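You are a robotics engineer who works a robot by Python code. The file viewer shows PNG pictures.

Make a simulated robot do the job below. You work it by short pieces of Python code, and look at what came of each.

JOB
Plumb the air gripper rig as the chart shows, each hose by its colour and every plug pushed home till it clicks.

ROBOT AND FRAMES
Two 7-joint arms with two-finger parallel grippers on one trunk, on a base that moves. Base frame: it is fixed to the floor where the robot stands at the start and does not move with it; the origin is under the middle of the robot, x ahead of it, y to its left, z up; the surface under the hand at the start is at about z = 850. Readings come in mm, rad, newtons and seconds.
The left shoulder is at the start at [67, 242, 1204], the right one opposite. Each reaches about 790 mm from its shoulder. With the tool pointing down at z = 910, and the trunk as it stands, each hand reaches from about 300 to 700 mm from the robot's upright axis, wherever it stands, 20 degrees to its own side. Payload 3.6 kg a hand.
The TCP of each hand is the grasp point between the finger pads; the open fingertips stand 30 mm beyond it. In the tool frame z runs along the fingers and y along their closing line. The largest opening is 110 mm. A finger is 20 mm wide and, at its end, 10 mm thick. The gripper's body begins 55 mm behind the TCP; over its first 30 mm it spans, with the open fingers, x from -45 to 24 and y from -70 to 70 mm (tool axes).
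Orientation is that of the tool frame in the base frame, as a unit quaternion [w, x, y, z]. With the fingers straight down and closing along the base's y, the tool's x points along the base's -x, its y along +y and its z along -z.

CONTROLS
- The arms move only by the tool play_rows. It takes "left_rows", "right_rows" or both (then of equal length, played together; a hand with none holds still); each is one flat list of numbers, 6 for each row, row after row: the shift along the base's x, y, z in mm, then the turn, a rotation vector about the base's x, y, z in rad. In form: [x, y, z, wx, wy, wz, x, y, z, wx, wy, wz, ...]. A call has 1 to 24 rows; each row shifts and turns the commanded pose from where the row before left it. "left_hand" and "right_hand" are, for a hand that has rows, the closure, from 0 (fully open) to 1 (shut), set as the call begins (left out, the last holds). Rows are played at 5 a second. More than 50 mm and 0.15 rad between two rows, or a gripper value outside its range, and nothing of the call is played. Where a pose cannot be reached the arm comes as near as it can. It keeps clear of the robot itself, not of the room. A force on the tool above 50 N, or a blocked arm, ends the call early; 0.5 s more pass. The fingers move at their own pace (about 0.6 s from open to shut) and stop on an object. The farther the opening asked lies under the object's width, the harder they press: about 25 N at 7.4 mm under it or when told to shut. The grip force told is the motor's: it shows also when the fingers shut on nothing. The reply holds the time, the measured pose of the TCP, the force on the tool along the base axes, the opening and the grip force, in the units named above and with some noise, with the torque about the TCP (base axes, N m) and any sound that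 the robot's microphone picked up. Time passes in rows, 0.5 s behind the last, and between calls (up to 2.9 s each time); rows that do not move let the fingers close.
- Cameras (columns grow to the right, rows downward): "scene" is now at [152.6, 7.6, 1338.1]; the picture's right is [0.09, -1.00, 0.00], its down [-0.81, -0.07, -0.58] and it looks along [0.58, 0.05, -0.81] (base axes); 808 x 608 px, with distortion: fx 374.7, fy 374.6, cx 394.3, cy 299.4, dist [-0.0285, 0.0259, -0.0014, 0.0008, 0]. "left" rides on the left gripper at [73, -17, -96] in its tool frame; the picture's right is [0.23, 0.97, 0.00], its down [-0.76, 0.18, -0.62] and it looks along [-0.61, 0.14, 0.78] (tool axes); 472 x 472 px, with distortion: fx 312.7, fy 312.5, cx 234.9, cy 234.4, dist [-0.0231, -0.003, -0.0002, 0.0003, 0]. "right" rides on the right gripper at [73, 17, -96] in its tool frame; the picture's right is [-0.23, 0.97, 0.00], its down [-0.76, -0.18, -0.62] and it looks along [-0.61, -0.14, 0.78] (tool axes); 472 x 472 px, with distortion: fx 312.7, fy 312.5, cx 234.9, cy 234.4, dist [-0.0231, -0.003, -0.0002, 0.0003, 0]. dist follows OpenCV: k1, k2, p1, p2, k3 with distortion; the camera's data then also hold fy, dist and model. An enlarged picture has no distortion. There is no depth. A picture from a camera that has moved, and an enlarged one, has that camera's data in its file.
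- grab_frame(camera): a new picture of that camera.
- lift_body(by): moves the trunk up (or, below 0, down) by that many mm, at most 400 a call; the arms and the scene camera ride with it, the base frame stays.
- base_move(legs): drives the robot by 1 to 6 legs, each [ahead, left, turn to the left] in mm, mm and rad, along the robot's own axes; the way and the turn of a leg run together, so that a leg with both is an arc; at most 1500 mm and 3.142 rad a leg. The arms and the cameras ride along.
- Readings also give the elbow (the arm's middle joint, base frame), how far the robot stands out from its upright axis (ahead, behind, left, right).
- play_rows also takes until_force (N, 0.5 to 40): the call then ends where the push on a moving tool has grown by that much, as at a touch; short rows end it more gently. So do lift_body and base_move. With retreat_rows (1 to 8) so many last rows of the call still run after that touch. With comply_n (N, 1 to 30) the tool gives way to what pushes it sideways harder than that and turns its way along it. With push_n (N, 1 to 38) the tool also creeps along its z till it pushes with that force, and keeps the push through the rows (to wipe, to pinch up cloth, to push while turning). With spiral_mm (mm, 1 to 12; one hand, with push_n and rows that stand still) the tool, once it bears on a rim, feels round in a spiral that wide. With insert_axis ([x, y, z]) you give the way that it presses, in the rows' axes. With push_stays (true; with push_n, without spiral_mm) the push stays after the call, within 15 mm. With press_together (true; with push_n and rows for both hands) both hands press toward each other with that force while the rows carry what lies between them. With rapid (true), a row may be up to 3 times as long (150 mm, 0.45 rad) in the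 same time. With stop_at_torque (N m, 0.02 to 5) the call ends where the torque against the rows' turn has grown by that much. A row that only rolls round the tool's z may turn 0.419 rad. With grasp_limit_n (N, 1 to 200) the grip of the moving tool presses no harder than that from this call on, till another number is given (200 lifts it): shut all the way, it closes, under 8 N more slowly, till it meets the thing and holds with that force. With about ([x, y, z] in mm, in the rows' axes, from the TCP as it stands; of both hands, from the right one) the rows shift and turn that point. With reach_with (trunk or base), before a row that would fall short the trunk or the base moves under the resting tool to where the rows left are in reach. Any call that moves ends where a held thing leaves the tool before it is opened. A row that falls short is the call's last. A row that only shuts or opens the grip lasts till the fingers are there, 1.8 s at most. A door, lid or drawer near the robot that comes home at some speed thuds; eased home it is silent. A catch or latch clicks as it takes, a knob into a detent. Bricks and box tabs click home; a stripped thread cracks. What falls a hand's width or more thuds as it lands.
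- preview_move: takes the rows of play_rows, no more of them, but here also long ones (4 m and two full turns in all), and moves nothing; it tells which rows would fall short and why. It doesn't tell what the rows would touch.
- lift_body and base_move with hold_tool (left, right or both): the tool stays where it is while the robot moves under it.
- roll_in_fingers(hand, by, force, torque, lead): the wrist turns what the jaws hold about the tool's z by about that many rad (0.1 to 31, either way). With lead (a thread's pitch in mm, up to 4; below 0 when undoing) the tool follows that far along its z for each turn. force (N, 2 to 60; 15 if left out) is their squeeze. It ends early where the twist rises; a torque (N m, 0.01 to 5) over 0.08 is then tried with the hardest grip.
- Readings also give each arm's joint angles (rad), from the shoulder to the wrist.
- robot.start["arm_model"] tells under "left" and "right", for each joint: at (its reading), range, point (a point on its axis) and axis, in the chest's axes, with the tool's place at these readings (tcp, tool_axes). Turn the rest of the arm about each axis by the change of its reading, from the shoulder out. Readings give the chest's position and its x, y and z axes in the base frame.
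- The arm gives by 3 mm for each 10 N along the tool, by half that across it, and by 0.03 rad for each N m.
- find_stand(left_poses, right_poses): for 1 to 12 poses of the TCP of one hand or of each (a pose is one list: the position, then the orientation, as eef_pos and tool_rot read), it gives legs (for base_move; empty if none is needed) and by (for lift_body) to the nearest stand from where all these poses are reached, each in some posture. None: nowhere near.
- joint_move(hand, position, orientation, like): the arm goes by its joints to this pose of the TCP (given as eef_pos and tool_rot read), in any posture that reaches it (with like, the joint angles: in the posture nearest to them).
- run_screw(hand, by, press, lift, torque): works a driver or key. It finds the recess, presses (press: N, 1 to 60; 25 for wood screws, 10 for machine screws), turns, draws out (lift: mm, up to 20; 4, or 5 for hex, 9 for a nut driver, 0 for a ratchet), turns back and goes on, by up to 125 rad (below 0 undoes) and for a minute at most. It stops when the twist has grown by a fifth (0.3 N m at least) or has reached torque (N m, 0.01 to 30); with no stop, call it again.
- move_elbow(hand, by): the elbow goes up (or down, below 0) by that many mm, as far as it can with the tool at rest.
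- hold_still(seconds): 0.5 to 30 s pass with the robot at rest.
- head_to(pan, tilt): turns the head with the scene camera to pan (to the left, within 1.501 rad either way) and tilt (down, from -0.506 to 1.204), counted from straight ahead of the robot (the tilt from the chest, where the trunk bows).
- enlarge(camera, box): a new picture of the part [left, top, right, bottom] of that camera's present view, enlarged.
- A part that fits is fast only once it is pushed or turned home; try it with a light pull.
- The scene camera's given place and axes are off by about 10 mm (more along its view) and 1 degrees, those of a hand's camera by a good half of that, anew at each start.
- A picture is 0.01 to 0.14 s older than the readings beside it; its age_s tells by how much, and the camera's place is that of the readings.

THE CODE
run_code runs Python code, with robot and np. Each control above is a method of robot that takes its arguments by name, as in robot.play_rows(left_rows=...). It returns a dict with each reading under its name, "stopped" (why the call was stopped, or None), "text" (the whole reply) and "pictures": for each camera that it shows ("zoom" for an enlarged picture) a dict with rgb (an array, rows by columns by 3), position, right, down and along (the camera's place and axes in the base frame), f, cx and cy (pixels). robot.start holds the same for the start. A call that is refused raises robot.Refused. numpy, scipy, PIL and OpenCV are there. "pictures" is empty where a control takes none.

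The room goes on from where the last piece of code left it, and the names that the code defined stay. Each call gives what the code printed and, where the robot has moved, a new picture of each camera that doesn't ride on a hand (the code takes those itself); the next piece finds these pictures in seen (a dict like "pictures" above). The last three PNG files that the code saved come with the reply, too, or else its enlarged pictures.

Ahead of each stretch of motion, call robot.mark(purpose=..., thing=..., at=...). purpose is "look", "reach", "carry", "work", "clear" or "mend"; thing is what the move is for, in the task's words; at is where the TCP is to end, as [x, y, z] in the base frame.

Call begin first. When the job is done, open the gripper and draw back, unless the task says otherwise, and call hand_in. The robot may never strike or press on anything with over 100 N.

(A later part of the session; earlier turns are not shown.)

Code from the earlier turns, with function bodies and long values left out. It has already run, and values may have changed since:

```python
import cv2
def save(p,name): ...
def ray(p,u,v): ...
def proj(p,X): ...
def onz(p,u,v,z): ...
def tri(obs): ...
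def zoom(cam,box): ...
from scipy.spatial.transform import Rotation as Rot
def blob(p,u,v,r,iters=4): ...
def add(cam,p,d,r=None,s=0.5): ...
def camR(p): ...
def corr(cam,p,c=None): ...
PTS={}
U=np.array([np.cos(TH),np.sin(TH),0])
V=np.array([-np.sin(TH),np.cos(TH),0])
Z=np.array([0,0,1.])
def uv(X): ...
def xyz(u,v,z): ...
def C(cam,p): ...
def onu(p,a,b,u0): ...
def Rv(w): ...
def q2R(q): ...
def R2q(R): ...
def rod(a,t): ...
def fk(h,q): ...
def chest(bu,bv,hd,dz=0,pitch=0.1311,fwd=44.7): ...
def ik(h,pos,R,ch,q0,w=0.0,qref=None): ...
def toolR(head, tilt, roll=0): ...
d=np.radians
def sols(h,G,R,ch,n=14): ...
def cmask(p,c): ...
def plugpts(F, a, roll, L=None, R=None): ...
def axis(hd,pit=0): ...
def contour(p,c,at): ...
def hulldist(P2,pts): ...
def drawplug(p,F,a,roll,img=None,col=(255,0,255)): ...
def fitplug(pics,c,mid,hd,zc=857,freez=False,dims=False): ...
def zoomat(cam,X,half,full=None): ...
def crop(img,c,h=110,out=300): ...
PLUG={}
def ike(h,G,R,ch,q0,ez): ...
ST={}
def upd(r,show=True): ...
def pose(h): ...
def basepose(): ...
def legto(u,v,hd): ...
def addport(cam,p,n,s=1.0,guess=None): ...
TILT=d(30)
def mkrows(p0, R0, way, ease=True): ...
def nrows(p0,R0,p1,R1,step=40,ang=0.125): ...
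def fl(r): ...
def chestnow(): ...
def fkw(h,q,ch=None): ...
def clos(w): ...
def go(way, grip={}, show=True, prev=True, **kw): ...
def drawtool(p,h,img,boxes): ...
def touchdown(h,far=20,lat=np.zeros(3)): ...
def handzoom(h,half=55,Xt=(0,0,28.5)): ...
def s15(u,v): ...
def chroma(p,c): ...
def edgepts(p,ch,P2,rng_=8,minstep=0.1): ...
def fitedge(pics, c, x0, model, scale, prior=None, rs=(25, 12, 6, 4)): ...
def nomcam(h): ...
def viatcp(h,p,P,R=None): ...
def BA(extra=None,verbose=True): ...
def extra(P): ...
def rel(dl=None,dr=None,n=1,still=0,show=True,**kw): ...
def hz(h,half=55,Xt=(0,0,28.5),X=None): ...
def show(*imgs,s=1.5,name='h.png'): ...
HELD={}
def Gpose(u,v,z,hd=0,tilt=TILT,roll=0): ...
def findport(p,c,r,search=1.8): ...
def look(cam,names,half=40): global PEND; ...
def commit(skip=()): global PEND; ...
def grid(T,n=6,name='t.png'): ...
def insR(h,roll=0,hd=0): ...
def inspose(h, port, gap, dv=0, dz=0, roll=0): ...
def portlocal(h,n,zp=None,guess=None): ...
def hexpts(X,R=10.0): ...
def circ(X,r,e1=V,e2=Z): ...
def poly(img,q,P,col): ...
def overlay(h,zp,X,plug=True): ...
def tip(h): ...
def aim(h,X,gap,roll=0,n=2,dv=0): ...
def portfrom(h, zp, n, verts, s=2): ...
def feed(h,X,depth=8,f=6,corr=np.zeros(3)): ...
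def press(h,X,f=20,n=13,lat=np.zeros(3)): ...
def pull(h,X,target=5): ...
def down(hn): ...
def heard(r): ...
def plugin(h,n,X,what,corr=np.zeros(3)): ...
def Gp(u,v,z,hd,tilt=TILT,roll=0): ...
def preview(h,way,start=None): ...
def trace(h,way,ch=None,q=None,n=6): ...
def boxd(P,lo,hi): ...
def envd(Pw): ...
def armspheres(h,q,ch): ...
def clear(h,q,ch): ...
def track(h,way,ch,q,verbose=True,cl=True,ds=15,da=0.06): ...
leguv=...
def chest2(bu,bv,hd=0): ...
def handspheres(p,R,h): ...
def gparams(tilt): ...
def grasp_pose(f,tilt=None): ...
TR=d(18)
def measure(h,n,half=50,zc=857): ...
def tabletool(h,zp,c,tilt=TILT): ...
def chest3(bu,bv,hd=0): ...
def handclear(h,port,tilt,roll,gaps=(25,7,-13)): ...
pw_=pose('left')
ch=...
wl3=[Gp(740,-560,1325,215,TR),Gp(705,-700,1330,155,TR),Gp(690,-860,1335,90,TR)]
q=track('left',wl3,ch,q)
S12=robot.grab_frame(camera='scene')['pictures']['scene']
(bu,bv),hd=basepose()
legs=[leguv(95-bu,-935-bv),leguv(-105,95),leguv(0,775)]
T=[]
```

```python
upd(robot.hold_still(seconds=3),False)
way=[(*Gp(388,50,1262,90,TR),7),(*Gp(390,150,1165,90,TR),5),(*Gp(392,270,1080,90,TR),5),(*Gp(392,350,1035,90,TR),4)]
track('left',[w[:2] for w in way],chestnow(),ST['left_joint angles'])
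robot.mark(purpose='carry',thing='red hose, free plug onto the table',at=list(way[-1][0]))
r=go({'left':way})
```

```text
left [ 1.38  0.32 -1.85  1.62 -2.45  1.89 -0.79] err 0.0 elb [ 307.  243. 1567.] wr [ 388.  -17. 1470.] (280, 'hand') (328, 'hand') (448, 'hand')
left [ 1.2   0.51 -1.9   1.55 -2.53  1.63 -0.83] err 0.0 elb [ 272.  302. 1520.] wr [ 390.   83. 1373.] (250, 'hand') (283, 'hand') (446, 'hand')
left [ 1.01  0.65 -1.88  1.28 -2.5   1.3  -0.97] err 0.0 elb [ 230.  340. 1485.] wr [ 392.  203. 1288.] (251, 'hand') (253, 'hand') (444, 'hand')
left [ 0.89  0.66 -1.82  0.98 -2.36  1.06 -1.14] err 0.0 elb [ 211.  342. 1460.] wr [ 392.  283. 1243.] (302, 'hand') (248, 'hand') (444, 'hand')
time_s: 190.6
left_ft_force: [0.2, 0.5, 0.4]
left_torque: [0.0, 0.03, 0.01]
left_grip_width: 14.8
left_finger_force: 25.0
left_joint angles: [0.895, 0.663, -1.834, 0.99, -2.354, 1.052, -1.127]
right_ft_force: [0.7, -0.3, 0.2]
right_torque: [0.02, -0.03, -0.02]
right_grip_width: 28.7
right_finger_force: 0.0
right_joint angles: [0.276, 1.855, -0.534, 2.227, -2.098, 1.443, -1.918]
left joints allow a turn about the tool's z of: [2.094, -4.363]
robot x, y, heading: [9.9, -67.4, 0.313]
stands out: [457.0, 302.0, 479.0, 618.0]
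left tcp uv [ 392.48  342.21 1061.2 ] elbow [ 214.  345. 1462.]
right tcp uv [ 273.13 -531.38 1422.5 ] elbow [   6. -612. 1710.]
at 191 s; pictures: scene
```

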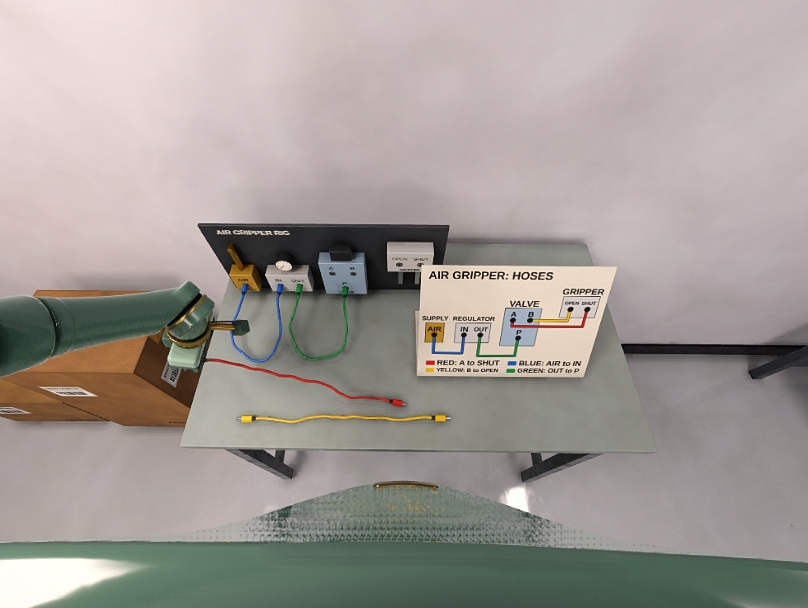

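```python
S13=seen['scene'];s13=C('scene',S13);mid=onz(s13,398,403,857)
zp=C('scene',zoomat('scene',mid,35,S13));f=fitplug([zp],'r',mid,d(-100));f['tilt']=TILT;PLUG['r2']=f;print(uv(f['F']),np.degrees(f['hd']),f['rms'])
show(drawplug(zp,f['F'],f['a'],0),s=1,name='p.png')
(bu,bv),hd=basepose();qL=ST['left_joint angles'];pw_=pose('left')
def chestz(bu,bv,dz,hd=0): return chest(bu,bv,hd,dz,np.interp(dz,[0,128,426],[.1311,.0483,0]),np.interp(dz,[0,128,426],[44.7,19.6,.3]))
qR=ST['right_joint angles'];pr_,Rr_=pose('right')
for t in np.linspace(0,1,9)[1:]:
    ch=chestz(bu+(10-bu)*t,bv+(100-bv)*t,426);qL=track('left',[pw_],ch,qL,verbose=t==1)
for t in np.linspace(0,1,9)[1:]:
    ch=chestz(10,100,426-400*t);qL=track('left',[pw_],ch,qL,verbose=t==1)
    qR=track('right',[(pr_+xyz(10-bu,100-bv,-400*t),Rr_)],ch,qR,verbose=t==1)
pg,Rg=grasp_pose(PLUG['r2'])
qR=track('right',[Gp(360,-250,965,-85,d(22)),(pg+55*Z,Rg),(pg,Rg),(pg+40*Z,Rg),Gp(450,-50,1000,0)],ch,qR)
qL=track('left',[Gp(450,260,1030,0,TR),Gp(590,108,980,0,TR),Gp(646,108,974,0,TR),Gp(630,108,1020,0,TR),Gp(460,340,1050,0,TR)],ch,qL)
qR=track('right',[Gp(540,-30,1010,0,TILT,d(45)),Gp(600,-105,1014,0,TILT,d(68)),Gp(628,-117,1014,0,TILT,d(68)),Gp(648,-117,1014,0,TILT,d(68))],ch,qR)
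```

```text
[363.45 -66.24 857.  ] -97.05953205685414 0.42551711033123013
left [ 0.92  0.41 -1.9   1.14 -2.54  1.3  -0.82] err 0.0 elb [ 260.  442. 1445.] wr [ 393.  284. 1242.] (353, 'hand') (247, 'hand') (443, 'hand')
left [ 1.93  0.83 -1.81  2.18 -2.29  2.15 -0.99] err 0.0 elb [ 294.  554. 1280.] wr [ 393.  284. 1242.] (341, 'hand') (244, 'hand') (440, 'hand')
right [ 0.48  2.04 -0.74  2.35 -2.01  1.23 -1.83] err 0.0 elb [  45. -429. 1352.] wr [ 278. -336. 1210.] (178, 'hand') (372, 'hand') (545, 'hand')
right [-0.9   2.15  0.67  2.33 -2.32  1.7  -0.91] err 0.0 elb [ 238. -394. 1308.] wr [ 353. -168. 1168.] (106, 'hand') (254, 'hand') (478, 'hand')
right [-1.14  2.56  0.94  2.21 -2.09  1.69 -0.41] err 95.2 elb [ 335. -293. 1300.] wr [ 366.  -44. 1156.] (88, 'hand') (240, 'hand') (472, 'hand')
right [-1.14  2.56  0.8   2.21 -2.1   1.5  -0.33] err 120.8 elb [ 334. -295. 1296.] wr [ 363.  -64. 1124.] (84, 'hand') (242, 'hand') (474, 'hand')
right [-1.14  2.56  0.9   2.21 -2.09  1.63 -0.39] err 114.2 elb [ 335. -293. 1299.] wr [ 365.  -49. 1147.] (87, 'hand') (242, 'hand') (474, 'hand')
right [-1.1   2.48  1.02  2.34 -2.56  1.45 -1.74] err 100.0 elb [ 319. -313. 1308.] wr [ 341.  -50. 1189.] (84, 'hand') (215, 'hand') (447, 'hand')
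left [ 1.97  0.75 -1.86  2.2  -2.25  1.59 -2.14] err 0.0 elb [ 308.  535. 1291.] wr [ 383.  260. 1238.] (339, 'hand') (231, 'hand') (426, 'hand')
left [ 1.75  0.13 -1.82  1.31 -2.17  1.47 -2.33] err 0.0 elb [ 382.  354. 1245.] wr [ 523.  108. 1188.] (163, 'hand') (90, 'hand') (286, 'hand')
left [ 1.7   0.   -1.81  0.93 -2.09  1.43 -2.57] err 0.0 elb [ 381.  314. 1228.] wr [ 579.  108. 1182.] (163, 'hand') (34, 'hand') (230, 'hand')
left [ 1.8   0.06 -1.79  1.07 -2.08  1.51 -2.54] err 0.0 elb [ 381.  331. 1260.] wr [ 563.  108. 1228.] (163, 'hand') (38, 'hand') (234, 'hand')
left [ 2.04  1.01 -1.89  2.2  -2.19  1.59 -2.4 ] err 0.0 elb [ 250.  590. 1288.] wr [ 393.  340. 1258.] (174, 'hand') (59, 'hand') (255, 'hand')
right [-1.09  2.54  1.04  2.1  -2.53  1.74 -2.32] err 151.3 elb [ 327. -298. 1315.] wr [ 404.  -43. 1202.] (42, 'hand') (156, 'hand') (386, 'hand')
right [-1.09  2.54  0.87  1.97 -2.53  1.74 -2.32] err 232.5 elb [ 327. -300. 1311.] wr [ 439.  -77. 1164.] (0, 'hand') (131, 'hand') (362, 'hand')
right [-1.09  2.54  0.87  1.93 -2.53  1.74 -2.32] err 238.1 elb [ 327. -300. 1311.] wr [ 450.  -83. 1165.] (-3, 'hand') (120, 'hand') (351, 'hand')
right [-1.09  2.54  0.82  1.78 -2.53  1.46 -2.66] err 242.2 elb [ 327. -301. 1309.] wr [ 484. -110. 1160.] (-3, 'hand') (75, 'hand') (295, 'hand')
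at 192 s; pictures: p.png
```

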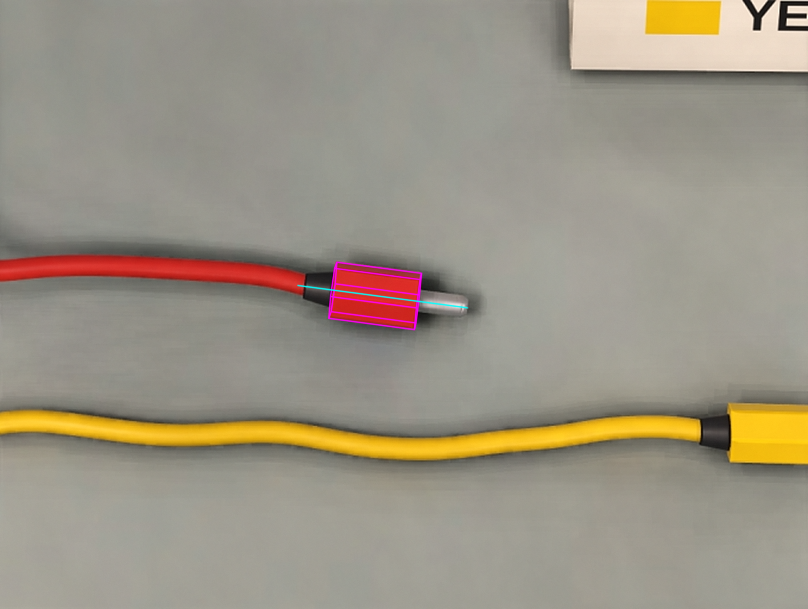

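```python
SU,SV=15,110
off=xyz(bu-SU,bv-SV,400)
wr=[Gp(bu+345,bv-410,1365,-72,d(16)),Gp(bu+365,bv-290,1360,-88,d(24)),(pg+off+95*Z,Rg)]
qR=track('right',wr,chestnow(),ST['right_joint angles']);print(preview('right',wr))
for t in np.linspace(0,1,9)[1:]:
    ch=chestz(SU,SV,426-400*t);qR=track('right',[(pg+(95+400*(1-t))*Z,Rg)],ch,qR,verbose=t==1)
qR=track('right',[(pg,Rg),(pg+40*Z,Rg),Gp(460,-50,1000,0)],ch,qR)
qR=track('right',[Gp(540,-30,1010,0,TILT,d(45)),Gp(600,-105,1014,0,TILT,d(68)),Gp(628,-117,1014,0,TILT,d(68)),Gp(648,-117,1014,0,TILT,d(68))],ch,qR)
```

```text
right [ 0.71  1.28 -0.81  2.17 -2.82  2.19 -1.9 ] err 0.0 elb [  90. -603. 1563.] wr [ 314. -420. 1575.] (357, 'hand') (517, 'hand') (508, 'hand')
right [ 1.36  0.86 -1.57  2.08 -2.86  2.42 -1.33] err 0.0 elb [ 225. -528. 1585.] wr [ 350. -268. 1560.] (336, 'hand') (444, 'hand') (484, 'hand')
right [ 1.39  0.4  -1.66  1.87 -2.86  2.65 -1.06] err 0.0 elb [ 299. -405. 1577.] wr [ 351. -122. 1542.] (336, 'hand') (419, 'hand') (485, 'hand')
(8, 'every row is in reach')
right [ 1.49  0.42 -1.66  2.03 -2.86  2.7  -0.96] err 0.0 elb [ 364. -233. 1170.] wr [ 378.   55. 1142.] (113, 'hand') (235, 'hand') (463, 'hand')
right [ 1.32  0.39 -1.77  1.88 -2.86  2.41 -0.79] err 0.0 elb [ 351. -225. 1118.] wr [ 378.   55. 1047.] (77, 'hand') (235, 'hand') (463, 'hand')
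right [ 1.41  0.41 -1.75  1.95 -2.81  2.49 -0.81] err 0.0 elb [ 359. -229. 1144.] wr [ 378.   55. 1087.] (81, 'hand') (235, 'hand') (463, 'hand')
right [ 1.8   0.78 -1.85  2.33 -2.69  1.66 -1.99] err 0.0 elb [ 315. -331. 1249.] wr [ 351.  -50. 1189.] (76, 'hand') (205, 'hand') (437, 'hand')
right [ 1.98  0.07 -2.2   1.72 -2.6   2.05 -2.42] err 0.0 elb [ 378. -131. 1305.] wr [ 431.  104. 1144.] (67, 'hand') (125, 'hand') (357, 'hand')
right [ 1.95 -0.04 -2.5   1.46 -2.65  2.05 -2.66] err 0.0 elb [ 380. -102. 1290.] wr [ 491.   70. 1085.] (27, 'hand') (65, 'hand') (297, 'hand')
right [ 1.92 -0.02 -2.5   1.35 -2.65  1.98 -2.71] err 0.0 elb [ 382. -107. 1279.] wr [ 519.   58. 1085.] (31, 'hand') (37, 'hand') (269, 'hand')
right [ 1.88 -0.03 -2.5   1.24 -2.64  1.94 -2.76] err 0.0 elb [ 384. -103. 1268.] wr [ 539.   58. 1085.] (32, 'hand') (17, 'hand') (249, 'hand')
at 192 s; pictures: scene
```

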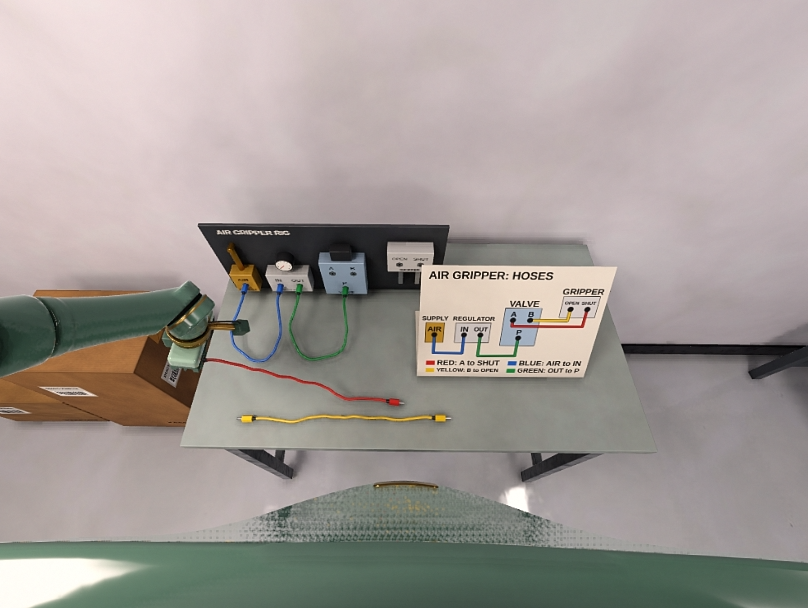

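```python
robot.mark(purpose='reach',thing='red hose, free plug',at=list(pg))
r=go({'right':wr},show=False);print(ST['right_joint angles'],uv(ST['right_elbow']))
if r:
    upd(robot.base_move(legs=[legto(SU,SV,0)],hold_tool='left'),False);print(basepose(),ST['stopped'])
    upd(robot.lift_body(by=-400,hold_tool='left'));print(uv(ST['chest position']))
```

```text
[1.541, 0.374, -1.834, 1.876, -2.515, 2.334, -0.799] [ 305.06 -398.67 1615.2 ]
(array([ 16.19, 111.07]), np.float64(-0.00014058236695663195)) None
time_s: 205.7
left_ft_force: [0.1, -0.6, -0.9]
left_torque: [0.02, 0.05, -0.01]
left_grip_width: 14.8
left_finger_force: 24.6
left_joint angles: [1.925, 0.798, -1.81, 2.196, -2.274, 2.145, -0.942]
right_ft_force: [0.1, 0.3, -1.2]
right_torque: [0.0, -0.03, 0.01]
right_grip_width: 28.7
right_finger_force: 0.1
right_joint angles: [1.881, 0.298, -2.082, 2.023, -2.112, 1.943, -0.436]
robot x, y, heading: [-19.7, 110.4, 0.321]
stands out: [435.0, 295.0, 513.0, 375.0]
left tcp uv [ 392.64  341.1  1061.2 ] elbow [ 305.  557. 1282.]
right tcp uv [368.14 -35.73 979.1 ] elbow [ 372. -200. 1277.]
[  53.19  111.09 1232.8 ]
at 206 s; pictures: scene
```

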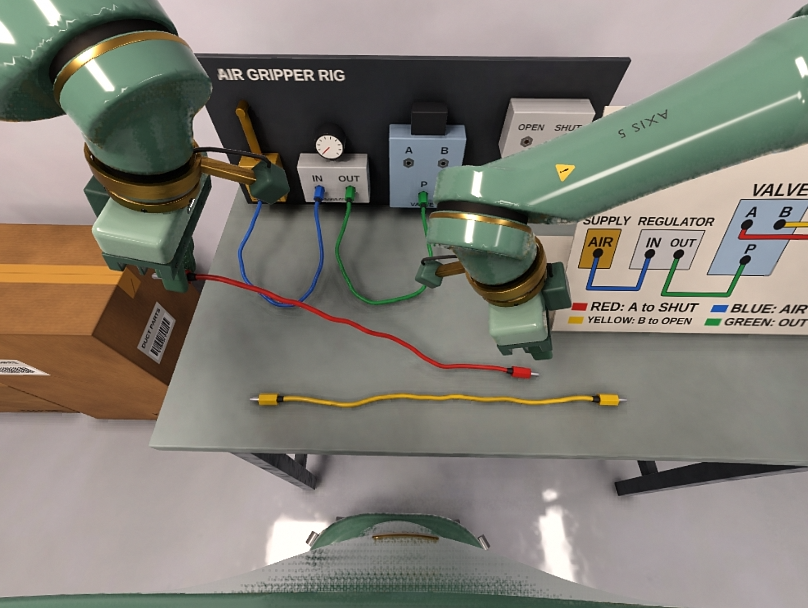

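```python
S14=seen['scene'];s14=C('scene',S14);mid=onz(s14,521,373,857)
zp=C('scene',zoomat('scene',mid,40,S14));f=fitplug([zp],'r',mid,d(-97));f['tilt']=TILT;PLUG['r2']=f;print(uv(f['F']),np.degrees(f['hd']),f['rms'])
pg,Rg=grasp_pose(PLUG['r2'])
robot.mark(purpose='reach',thing='red hose, free plug',at=list(pg))
r=go({'left':[Gp(392,365,965,90,TR)],'right':[(pg+40*Z,Rg)]},step=20,show=False)
i1=measure('right','r2',50);show(i1,robot.grab_frame(camera='right')['pictures']['right'])
```

```text
[361.59 -65.09 857.  ] -97.27974857471686 0.6658844066297906
r2 F [362.2  -71.76 857.  ] moved [ 0.61 -6.67  0.  ] hd -96.5 err 0.31 164
at 207 s; pictures: scene, h.png
```

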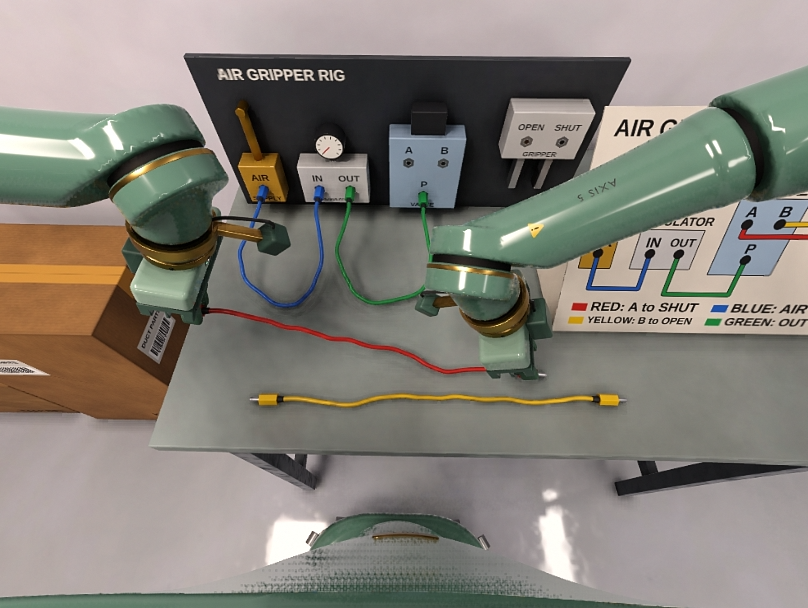

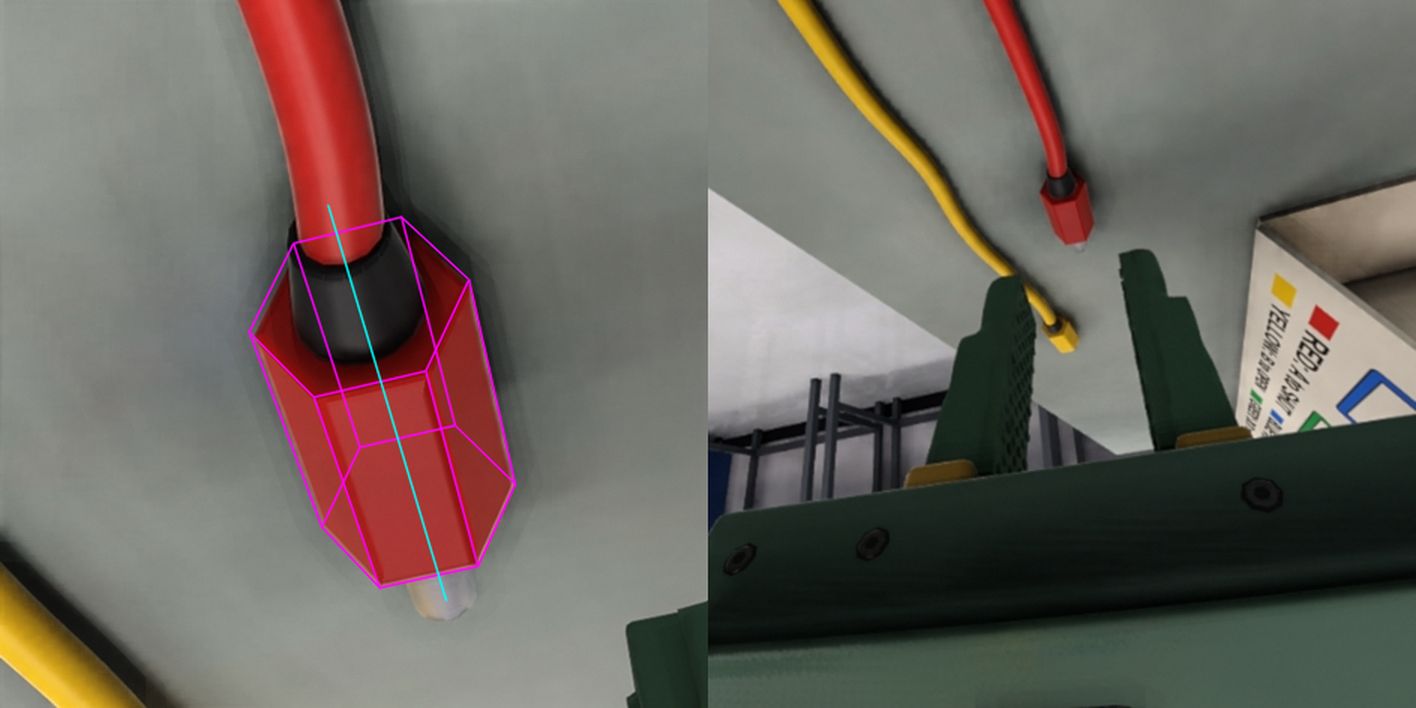

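```python
pg,Rg=grasp_pose(PLUG['r2'])
go({'right':[(pg+12*Z,Rg)]},step=18,show=False)
measure('right','r2',55);print(uv(grasp_pose(PLUG['r2'])[0]-pose('right')[0]),ST['right_ft_force'])
down([('right','r2')])
```

```text
r2 F [361.7  -70.75 857.  ] moved [-0.5  1.   0. ] hd -95.8 err 0.2 140
[ -0.5    1.59 -11.32] [-0.3, 0.8, 0.3]
None
r2 F [361.53 -72.84 857.  ] moved [-0.18 -2.09  0.  ] hd -96.8 err 0.55 181
right to go [ 0.96 -0.73 -1.32] F [0.3, 0.7, 0.4]
at 209 s; pictures: scene, h.png
```

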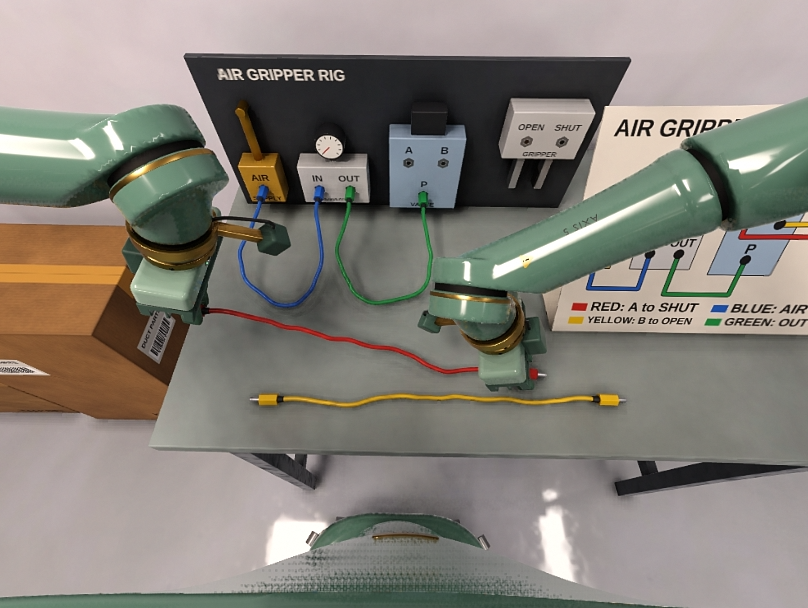

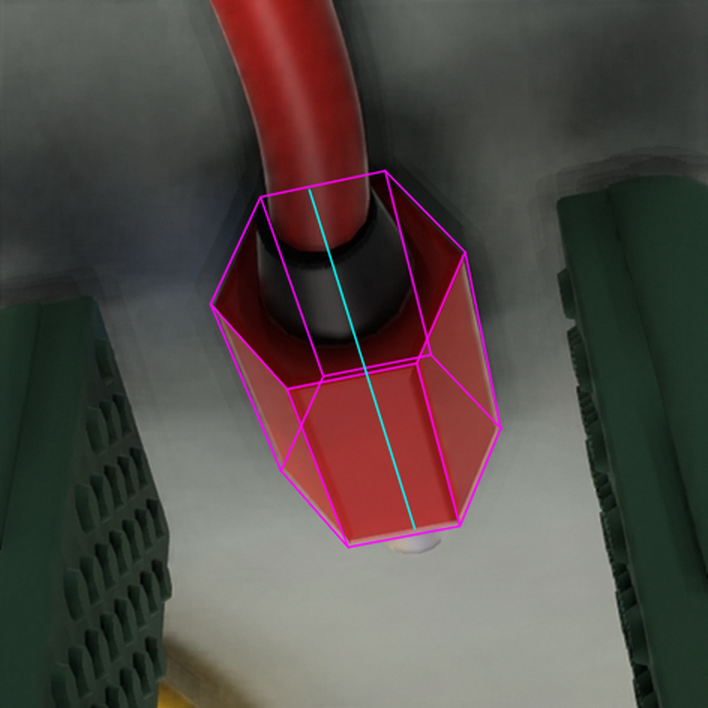

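```python
rel(None,xyz(0.5,-0.3,-1.0),show=False)
r=rel(None,[0,0,0],n=2,right_hand=1.0,show=False);print(ST['right_grip_width'],ST['right_finger_force'],ST['right_mean force'])
zr=hz('right');show(tabletool('right',zr,'r',TILT),overlay('left',hz('left'),None),s=1.2,name='g.png')
def insR(h,roll=0,hd=0):
    R=toolR(hd,HELD[h].get('tilt',TILT),roll);a=R@HELD[h]['a'];t=axis(hd);w=np.cross(a,t)
    return Rv(w/max(np.linalg.norm(w),1e-9)*np.arcsin(np.linalg.norm(w)))@R
pl,Rl=pose('left');pr,Rr=pose('right')
pa,Ra_=inspose('left','A',7,dv=-1)
wl=[Gp(400,345,985,85,TR),Gp(470,230,1010,15,TR),(pa-30*U+8*Z,Ra_),(pa,Ra_)]
wr=[(pr+40*Z+4*V,Rr),Gp(400,-90,990,-15),Gp(425,-110,1000,0),Gp(425,-110,1000,0)]
def both(wl,wr,ch=None):
    ch=ch or chestnow();ql,qr=ST['left_joint angles'],ST['right_joint angles']
    for a,b in zip(wl,wr):
        pl0,Rl0=fkw('left',ql,ch)[:2];pr0,Rr0=fkw('right',qr,ch)[:2];dm=999
        for t in(.25,.5,.75,1):
            sl=lambda p0,R0_,w:(p0+t*(w[0]-p0),Rv(t*Rot.from_matrix(w[1]@R0_.T).as_rotvec())@R0_)
            ql=track('left',[sl(pl0,Rl0,a)],ch,ql,verbose=t==1);qr=track('right',[sl(pr0,Rr0,b)],ch,qr,verbose=t==1)
            A_,B_=armspheres('left',ql,ch)[0],armspheres('right',qr,ch)[0]
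            D=np.linalg.norm(np.array([s[0] for s in A_])[:,None]-np.array([s[0] for s in B_])[None],axis=2)-np.array([s[1] for s in A_])[:,None]-np.array([s[1] for s in B_])[None]
            dm=min(dm,D.min())
        print('   arm-arm',round(dm),'plug dist',round(np.linalg.norm(a[0]-b[0])))
    return ql,qr
both(wl,wr);
```

```text
14.6 25.2 [0.15, -0.09, 0.13]
right [-8.71  0.23 32.61] [-0.87  0.02  0.5 ] 0.26 78
left [ 1.82  0.77 -1.87  2.17 -2.36  2.03 -0.94] err 0.0 elb [ 316.  549. 1257.] wr [ 394.  278. 1193.] (337, 'hand') (242, 'hand') (438, 'hand')
right [ 1.76  0.27 -2.16  1.96 -2.19  1.85 -0.37] err 0.0 elb [ 380. -190. 1240.] wr [ 374.   54. 1085.] (91, 'hand') (238, 'hand') (450, 'upper')
   arm-arm 99 plug dist 389
left [ 1.91  0.54 -1.87  2.05 -2.29  1.66 -1.83] err 0.0 elb [ 350.  488. 1287.] wr [ 405.  213. 1218.] (297, 'hand') (207, 'hand') (403, 'hand')
right [ 2.28  0.55 -2.44  2.5  -2.55  1.37 -1.23] err 7.0 elb [ 313. -277. 1368.] wr [ 302.  -59. 1179.] (111, 'hand') (251, 'hand') (483, 'hand')
   arm-arm 92 plug dist 324
left [ 1.75  0.09 -1.83  1.26 -2.14  1.47 -2.34] err 0.0 elb [ 386.  352. 1247.] wr [ 529.  107. 1189.] (162, 'hand') (84, 'hand') (280, 'hand')
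right [ 2.38  0.77 -2.55  2.49 -2.57  1.16 -1.59] err 0.0 elb [ 269. -336. 1364.] wr [ 316. -110. 1189.] (99, 'hand') (240, 'hand') (472, 'hand')
   arm-arm 139 plug dist 280
left [ 1.72  0.03 -1.83  1.06 -2.11  1.44 -2.46] err 0.0 elb [ 385.  333. 1235.] wr [ 559.  107. 1181.] (162, 'hand') (54, 'hand') (250, 'hand')
right [ 2.38  0.77 -2.55  2.49 -2.57  1.16 -1.59] err 0.0 elb [ 269. -336. 1364.] wr [ 316. -110. 1189.] (99, 'hand') (240, 'hand') (472, 'hand')
   arm-arm 142 plug dist 301
at 210 s; pictures: scene, g.png
```

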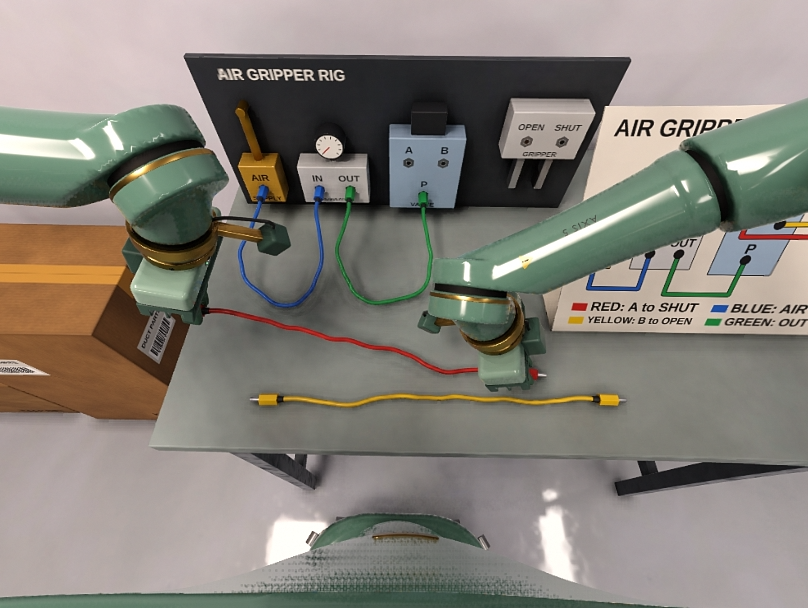

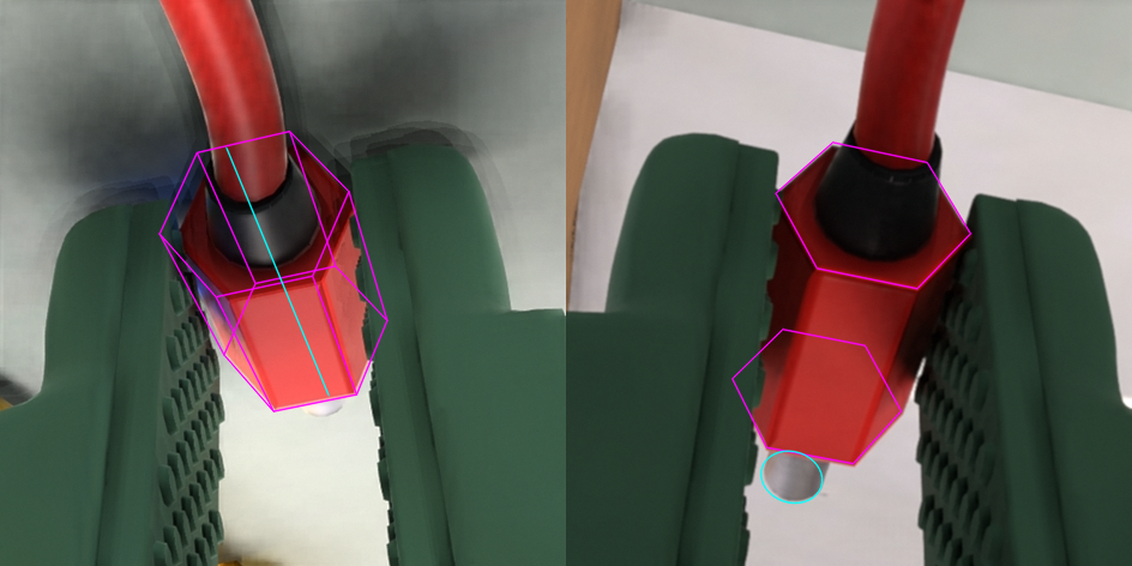

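```python
def refit(h,zp=None,sig=0.7,nominal=True):
    H=HELD[h];zp=zp or hz(h);q=C(h,viatcp(h,zp,np.zeros(3),np.eye(3)));tl=H['tilt'];zg,gb=gparams(tl)
    a=np.array([-np.cos(tl),0,np.sin(tl)]);up=np.array([-np.sin(tl),0,-np.cos(tl)]);s=np.array([0,1.,0])
    F0=np.array([0,0,zg])+gb*a-0.8*up if nominal else H['F']
    def model(x):
        ring=np.array([7.75*(np.cos(t)*s+np.sin(t)*up) for t in np.arange(6)*np.pi/3]);return np.r_[x+ring,x-24*a+ring]
    x,m,k=fitedge([q],H['c'],F0,model,[1,1,1],prior=lambda x:(x-F0)/np.array([sig,0.3,sig])*1.5,rs=(12,6,4))
    H.update(F=x,a=a,up=up);print(h,'F',x,'prior',F0,round(m,2),k);return overlay(h,zp,None)
i1=refit('right',zr)
wr=[(pr+40*Z+4*V,Rr),Gp(440,-60,980,-20),Gp(470,-50,990,0),Gp(470,-50,990,0)]
both(wl,wr)
robot.mark(purpose='carry',thing='red hose plug to A',at=list(pa))
wl[0]=(*wl[0],2);wl[3]=(*wl[3],2)
r=go({'left':wl,'right':wr},show=False)
print('tip-port',uv(tip('left')-PTS['A']))
zl=hz('left',30,HELD['left']['F']+10*HELD['left']['a']);show(overlay('left',zl,PTS['A']),s=2);show(i1,overlay('right',hz('right'),None),s=1.2,name='g.png')
```

```text
right F [-11.78  -0.12  36.88] prior [-10.43   0.    35.45] 0.61 101
left [ 1.82  0.77 -1.87  2.17 -2.36  2.03 -0.94] err 0.0 elb [ 316.  549. 1257.] wr [ 394.  278. 1193.] (337, 'hand') (242, 'hand') (438, 'hand')
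right [ 1.76  0.27 -2.16  1.96 -2.19  1.85 -0.37] err 0.0 elb [ 380. -190. 1240.] wr [ 374.   54. 1085.] (91, 'hand') (238, 'hand') (450, 'upper')
   arm-arm 99 plug dist 389
left [ 1.91  0.54 -1.87  2.05 -2.29  1.66 -1.83] err 0.0 elb [ 350.  488. 1287.] wr [ 405.  213. 1218.] (297, 'hand') (207, 'hand') (403, 'hand')
right [ 2.19  0.44 -2.36  2.33 -2.47  1.39 -1.22] err 0.0 elb [ 337. -245. 1355.] wr [ 337.  -23. 1169.] (88, 'hand') (215, 'hand') (447, 'hand')
   arm-arm 80 plug dist 287
left [ 1.75  0.09 -1.83  1.26 -2.14  1.47 -2.34] err 0.0 elb [ 386.  352. 1247.] wr [ 529.  107. 1189.] (162, 'hand') (84, 'hand') (280, 'hand')
right [ 2.24  0.53 -2.4   2.28 -2.46  1.13 -1.52] err 0.0 elb [ 321. -272. 1360.] wr [ 361.  -50. 1179.] (64, 'hand') (195, 'hand') (427, 'hand')
   arm-arm 66 plug dist 205
left [ 1.72  0.03 -1.83  1.06 -2.11  1.44 -2.46] err 0.0 elb [ 385.  333. 1235.] wr [ 559.  107. 1181.] (162, 'hand') (54, 'hand') (250, 'hand')
right [ 2.24  0.53 -2.4   2.28 -2.46  1.13 -1.52] err 0.0 elb [ 321. -272. 1360.] wr [ 361.  -50. 1179.] (64, 'hand') (195, 'hand') (427, 'hand')
   arm-arm 69 plug dist 226
tip-port [-7.05 -1.13  1.96]
at 215 s; pictures: scene, h.png, g.png
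```

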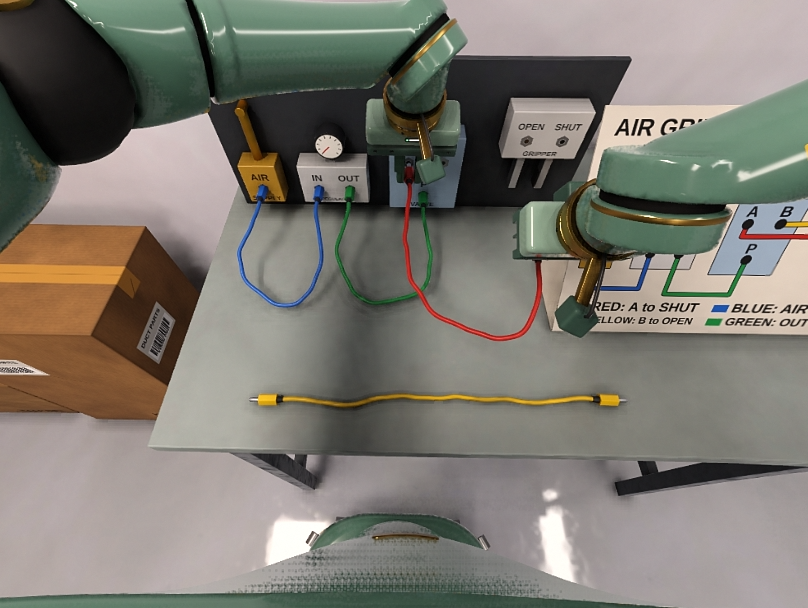

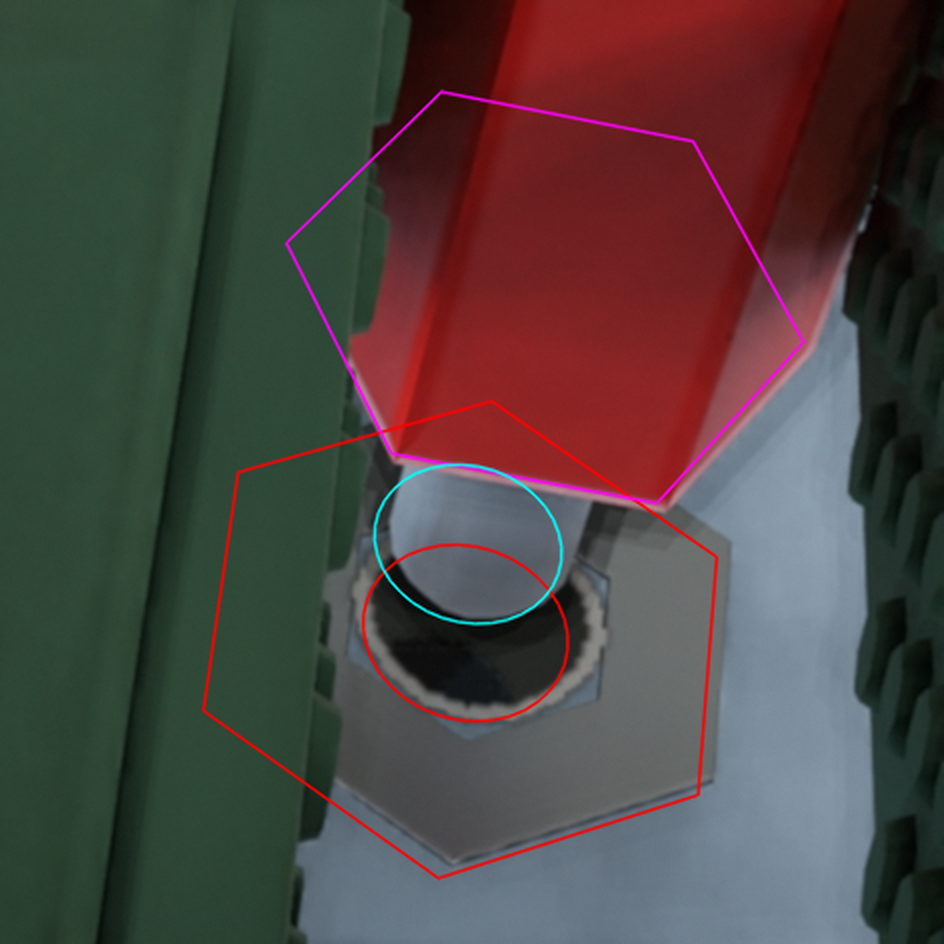

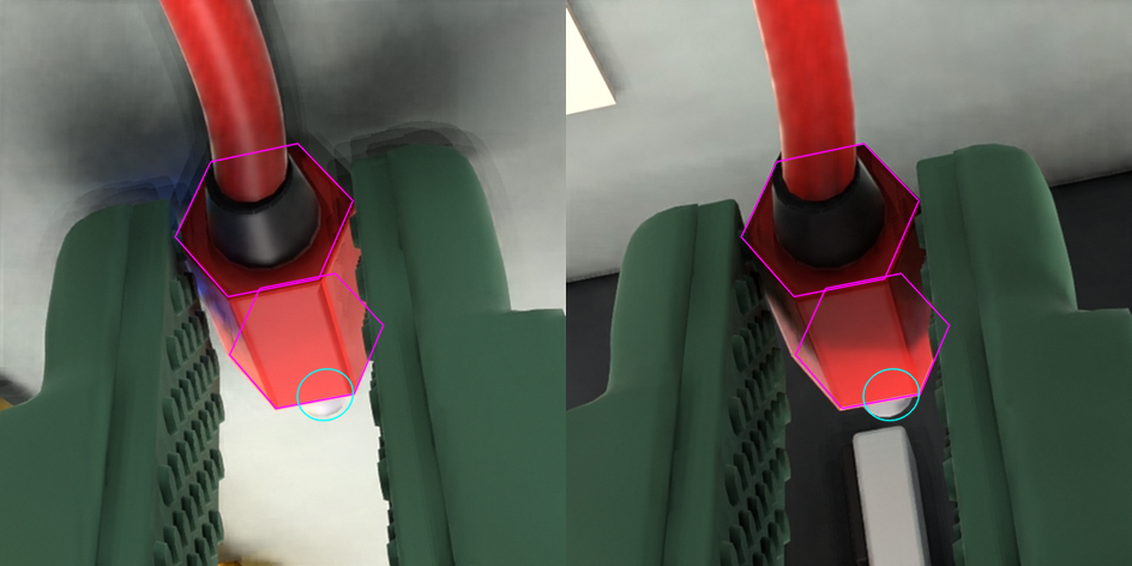

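```python
XA2=portfrom('left',zl,'A',{0:(453,862),1:(714,780),2:(731,543)})
ok=plugin('left','A',XA2,'red hose plug',corr=-0.3*V+0.1*Z)
show(overlay('left',hz('left',40,HELD['left']['F']),XA2),s=1.5)
```

```text
spread [0.   0.08 0.01] tip-port [-7.05 -1.6   2.63]
stopped in row 7 (left hand): the force on the tool changed by as much as was asked; the commanded pose now lies on the row's line, as far along as the tool got [] tip-port [-0.27 -2.16  0.87] F [-1.36 -0.29  1.6 ]
did not enter
at 217 s; pictures: scene, h.png
```

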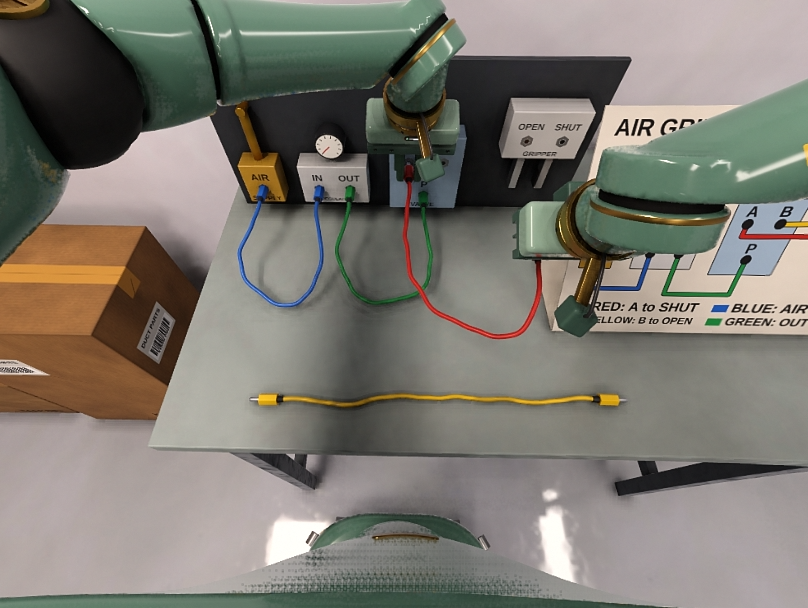

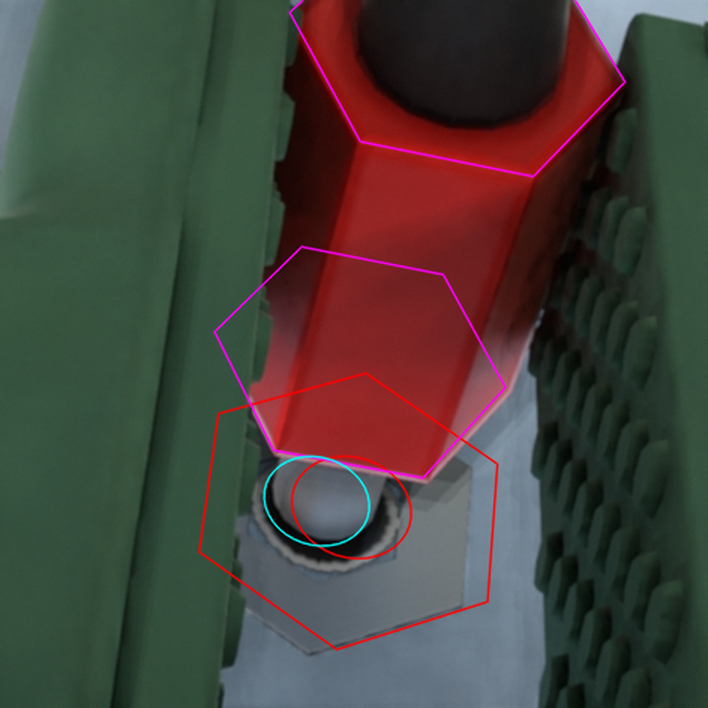

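```python
XA2=tip('left')+1.1*Z
rows=[np.r_[xyz(-0.3,-0.15,1.1),0,0,0]]+[np.r_[1.5*U,0,0,0]]*6
r=upd(robot.play_rows(left_rows=fl(rows),until_force=6),False);print(r['stopped'],'tip-port',uv(tip('left')-XA2),'F',uv(ST['left_ft_force']))
show(overlay('left',hz('left',40,HELD['left']['F']),XA2),s=1.5)
```

```text
None tip-port [ 6.23  2.13 -1.41] F [-5.31 -1.39  1.1 ]
at 219 s; pictures: scene, h.png
```

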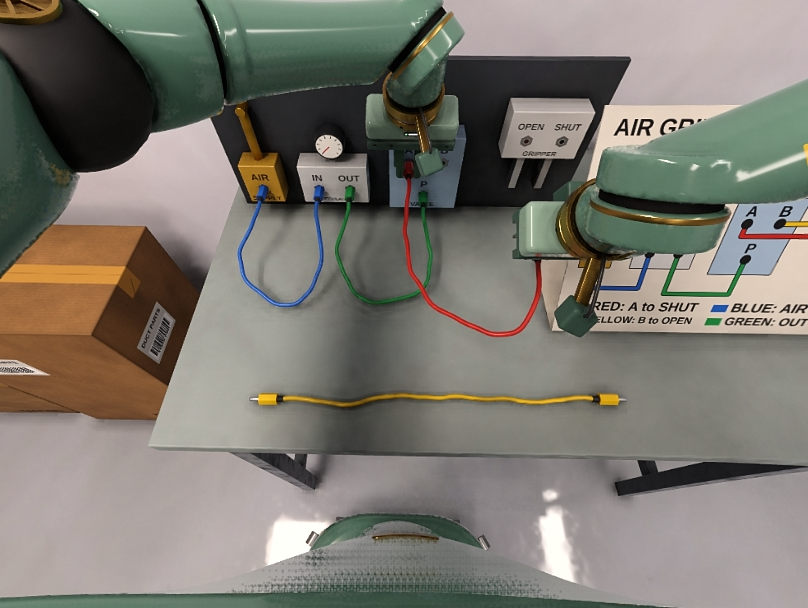

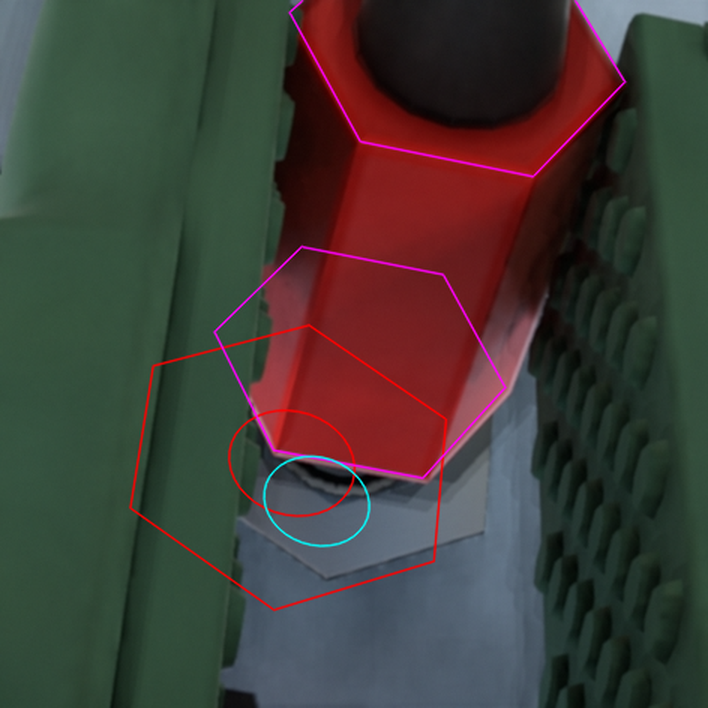

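```python
r=press('left',XA2,f=20,n=12,lat=xyz(0,-0.25,0.2))
if heard(r):
    robot.mark(purpose='work',thing='red hose plug in A, light pull',at=list(pose('left')[0]))
    pull('left',XA2)
show(overlay('left',hz('left',40,HELD['left']['F']),None),s=1.5)
RO=d(68);ps,Rs=inspose('right','SHUT',7,roll=RO)
pl,Rl=pose('left')
wl=[(pl-50*Rl[:,2],Rl),Gp(490,300,1045,0,d(25)),Gp(440,370,1050,0,TILT),Gp(440,370,1050,0,TILT),Gp(440,370,1050,0,TILT)]
pr,Rr=pose('right')
wr=[(pr,Rr),Gp(500,-35,1000,0,TILT,d(20)),Gp(570,-55,1012,0,TILT,d(55)),(ps-18*U+8*V,Rs),(ps,Rs)]
both(wl,wr);
```

```text
stopped in row 12 (left hand): the force on the tool changed by as much as was asked; the commanded pose now lies on the row's line, as far along as the tool got ['heard: snap'] tip-port [13.19  0.79 -1.09] F [-9.8   2.52  3.8 ]
None [] tip-port [11.71  0.77 -0.25] F [ 6.97 -1.98  0.66]
left [ 1.82  0.04 -1.82  1.09 -2.06  1.5  -2.5 ] err 0.0 elb [ 385.  335. 1266.] wr [ 559.  107. 1229.] (162, 'hand') (53, 'hand') (249, 'hand')
right [ 2.23  0.55 -2.38  2.29 -2.46  1.16 -1.55] err 0.0 elb [ 322. -277. 1357.] wr [ 362.  -50. 1181.] (64, 'hand') (194, 'hand') (426, 'hand')
   arm-arm 87 plug dist 229
left [ 2.03  0.83 -1.93  2.19 -2.32  1.51 -2.17] err 0.0 elb [ 294.  565. 1299.] wr [ 398.  300. 1243.] (329, 'hand') (176, 'hand') (370, 'hand')
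right [ 2.26  0.19 -2.39  2.06 -2.24  1.34 -1.75] err 0.0 elb [ 346. -171. 1381.] wr [ 391.   30. 1178.] (68, 'hand') (165, 'hand') (397, 'hand')
   arm-arm 102 plug dist 330
left [ 2.11  1.18 -2.01  2.46 -2.46  1.52 -2.23] err 0.0 elb [ 211.  630. 1280.] wr [ 331.  370. 1239.] (443, 'hand') (254, 'hand') (449, 'hand')
right [ 2.12 -0.17 -2.56  1.58 -2.21  1.72 -2.32] err 0.0 elb [ 360.  -61. 1339.] wr [ 461.  100. 1121.] (53, 'hand') (95, 'hand') (327, 'hand')
   arm-arm 162 plug dist 428
left [ 2.11  1.18 -2.01  2.46 -2.46  1.52 -2.23] err 0.0 elb [ 211.  630. 1280.] wr [ 331.  370. 1239.] (454, 'hand') (261, 'hand') (457, 'hand')
right [ 1.97 -0.07 -2.56  1.44 -2.56  1.97 -2.62] err 0.0 elb [ 379.  -93. 1295.] wr [ 498.   67. 1085.] (31, 'hand') (58, 'hand') (290, 'hand')
   arm-arm 182 plug dist 487
left [ 2.11  1.18 -2.01  2.46 -2.46  1.52 -2.23] err 0.0 elb [ 211.  630. 1280.] wr [ 331.  370. 1239.] (454, 'hand') (261, 'hand') (457, 'hand')
right [ 1.94 -0.06 -2.56  1.37 -2.56  1.92 -2.65] err 0.0 elb [ 381.  -97. 1288.] wr [ 516.   59. 1085.] (33, 'hand') (40, 'hand') (272, 'hand')
   arm-arm 221 plug dist 501
at 224 s; pictures: scene, h.png
```

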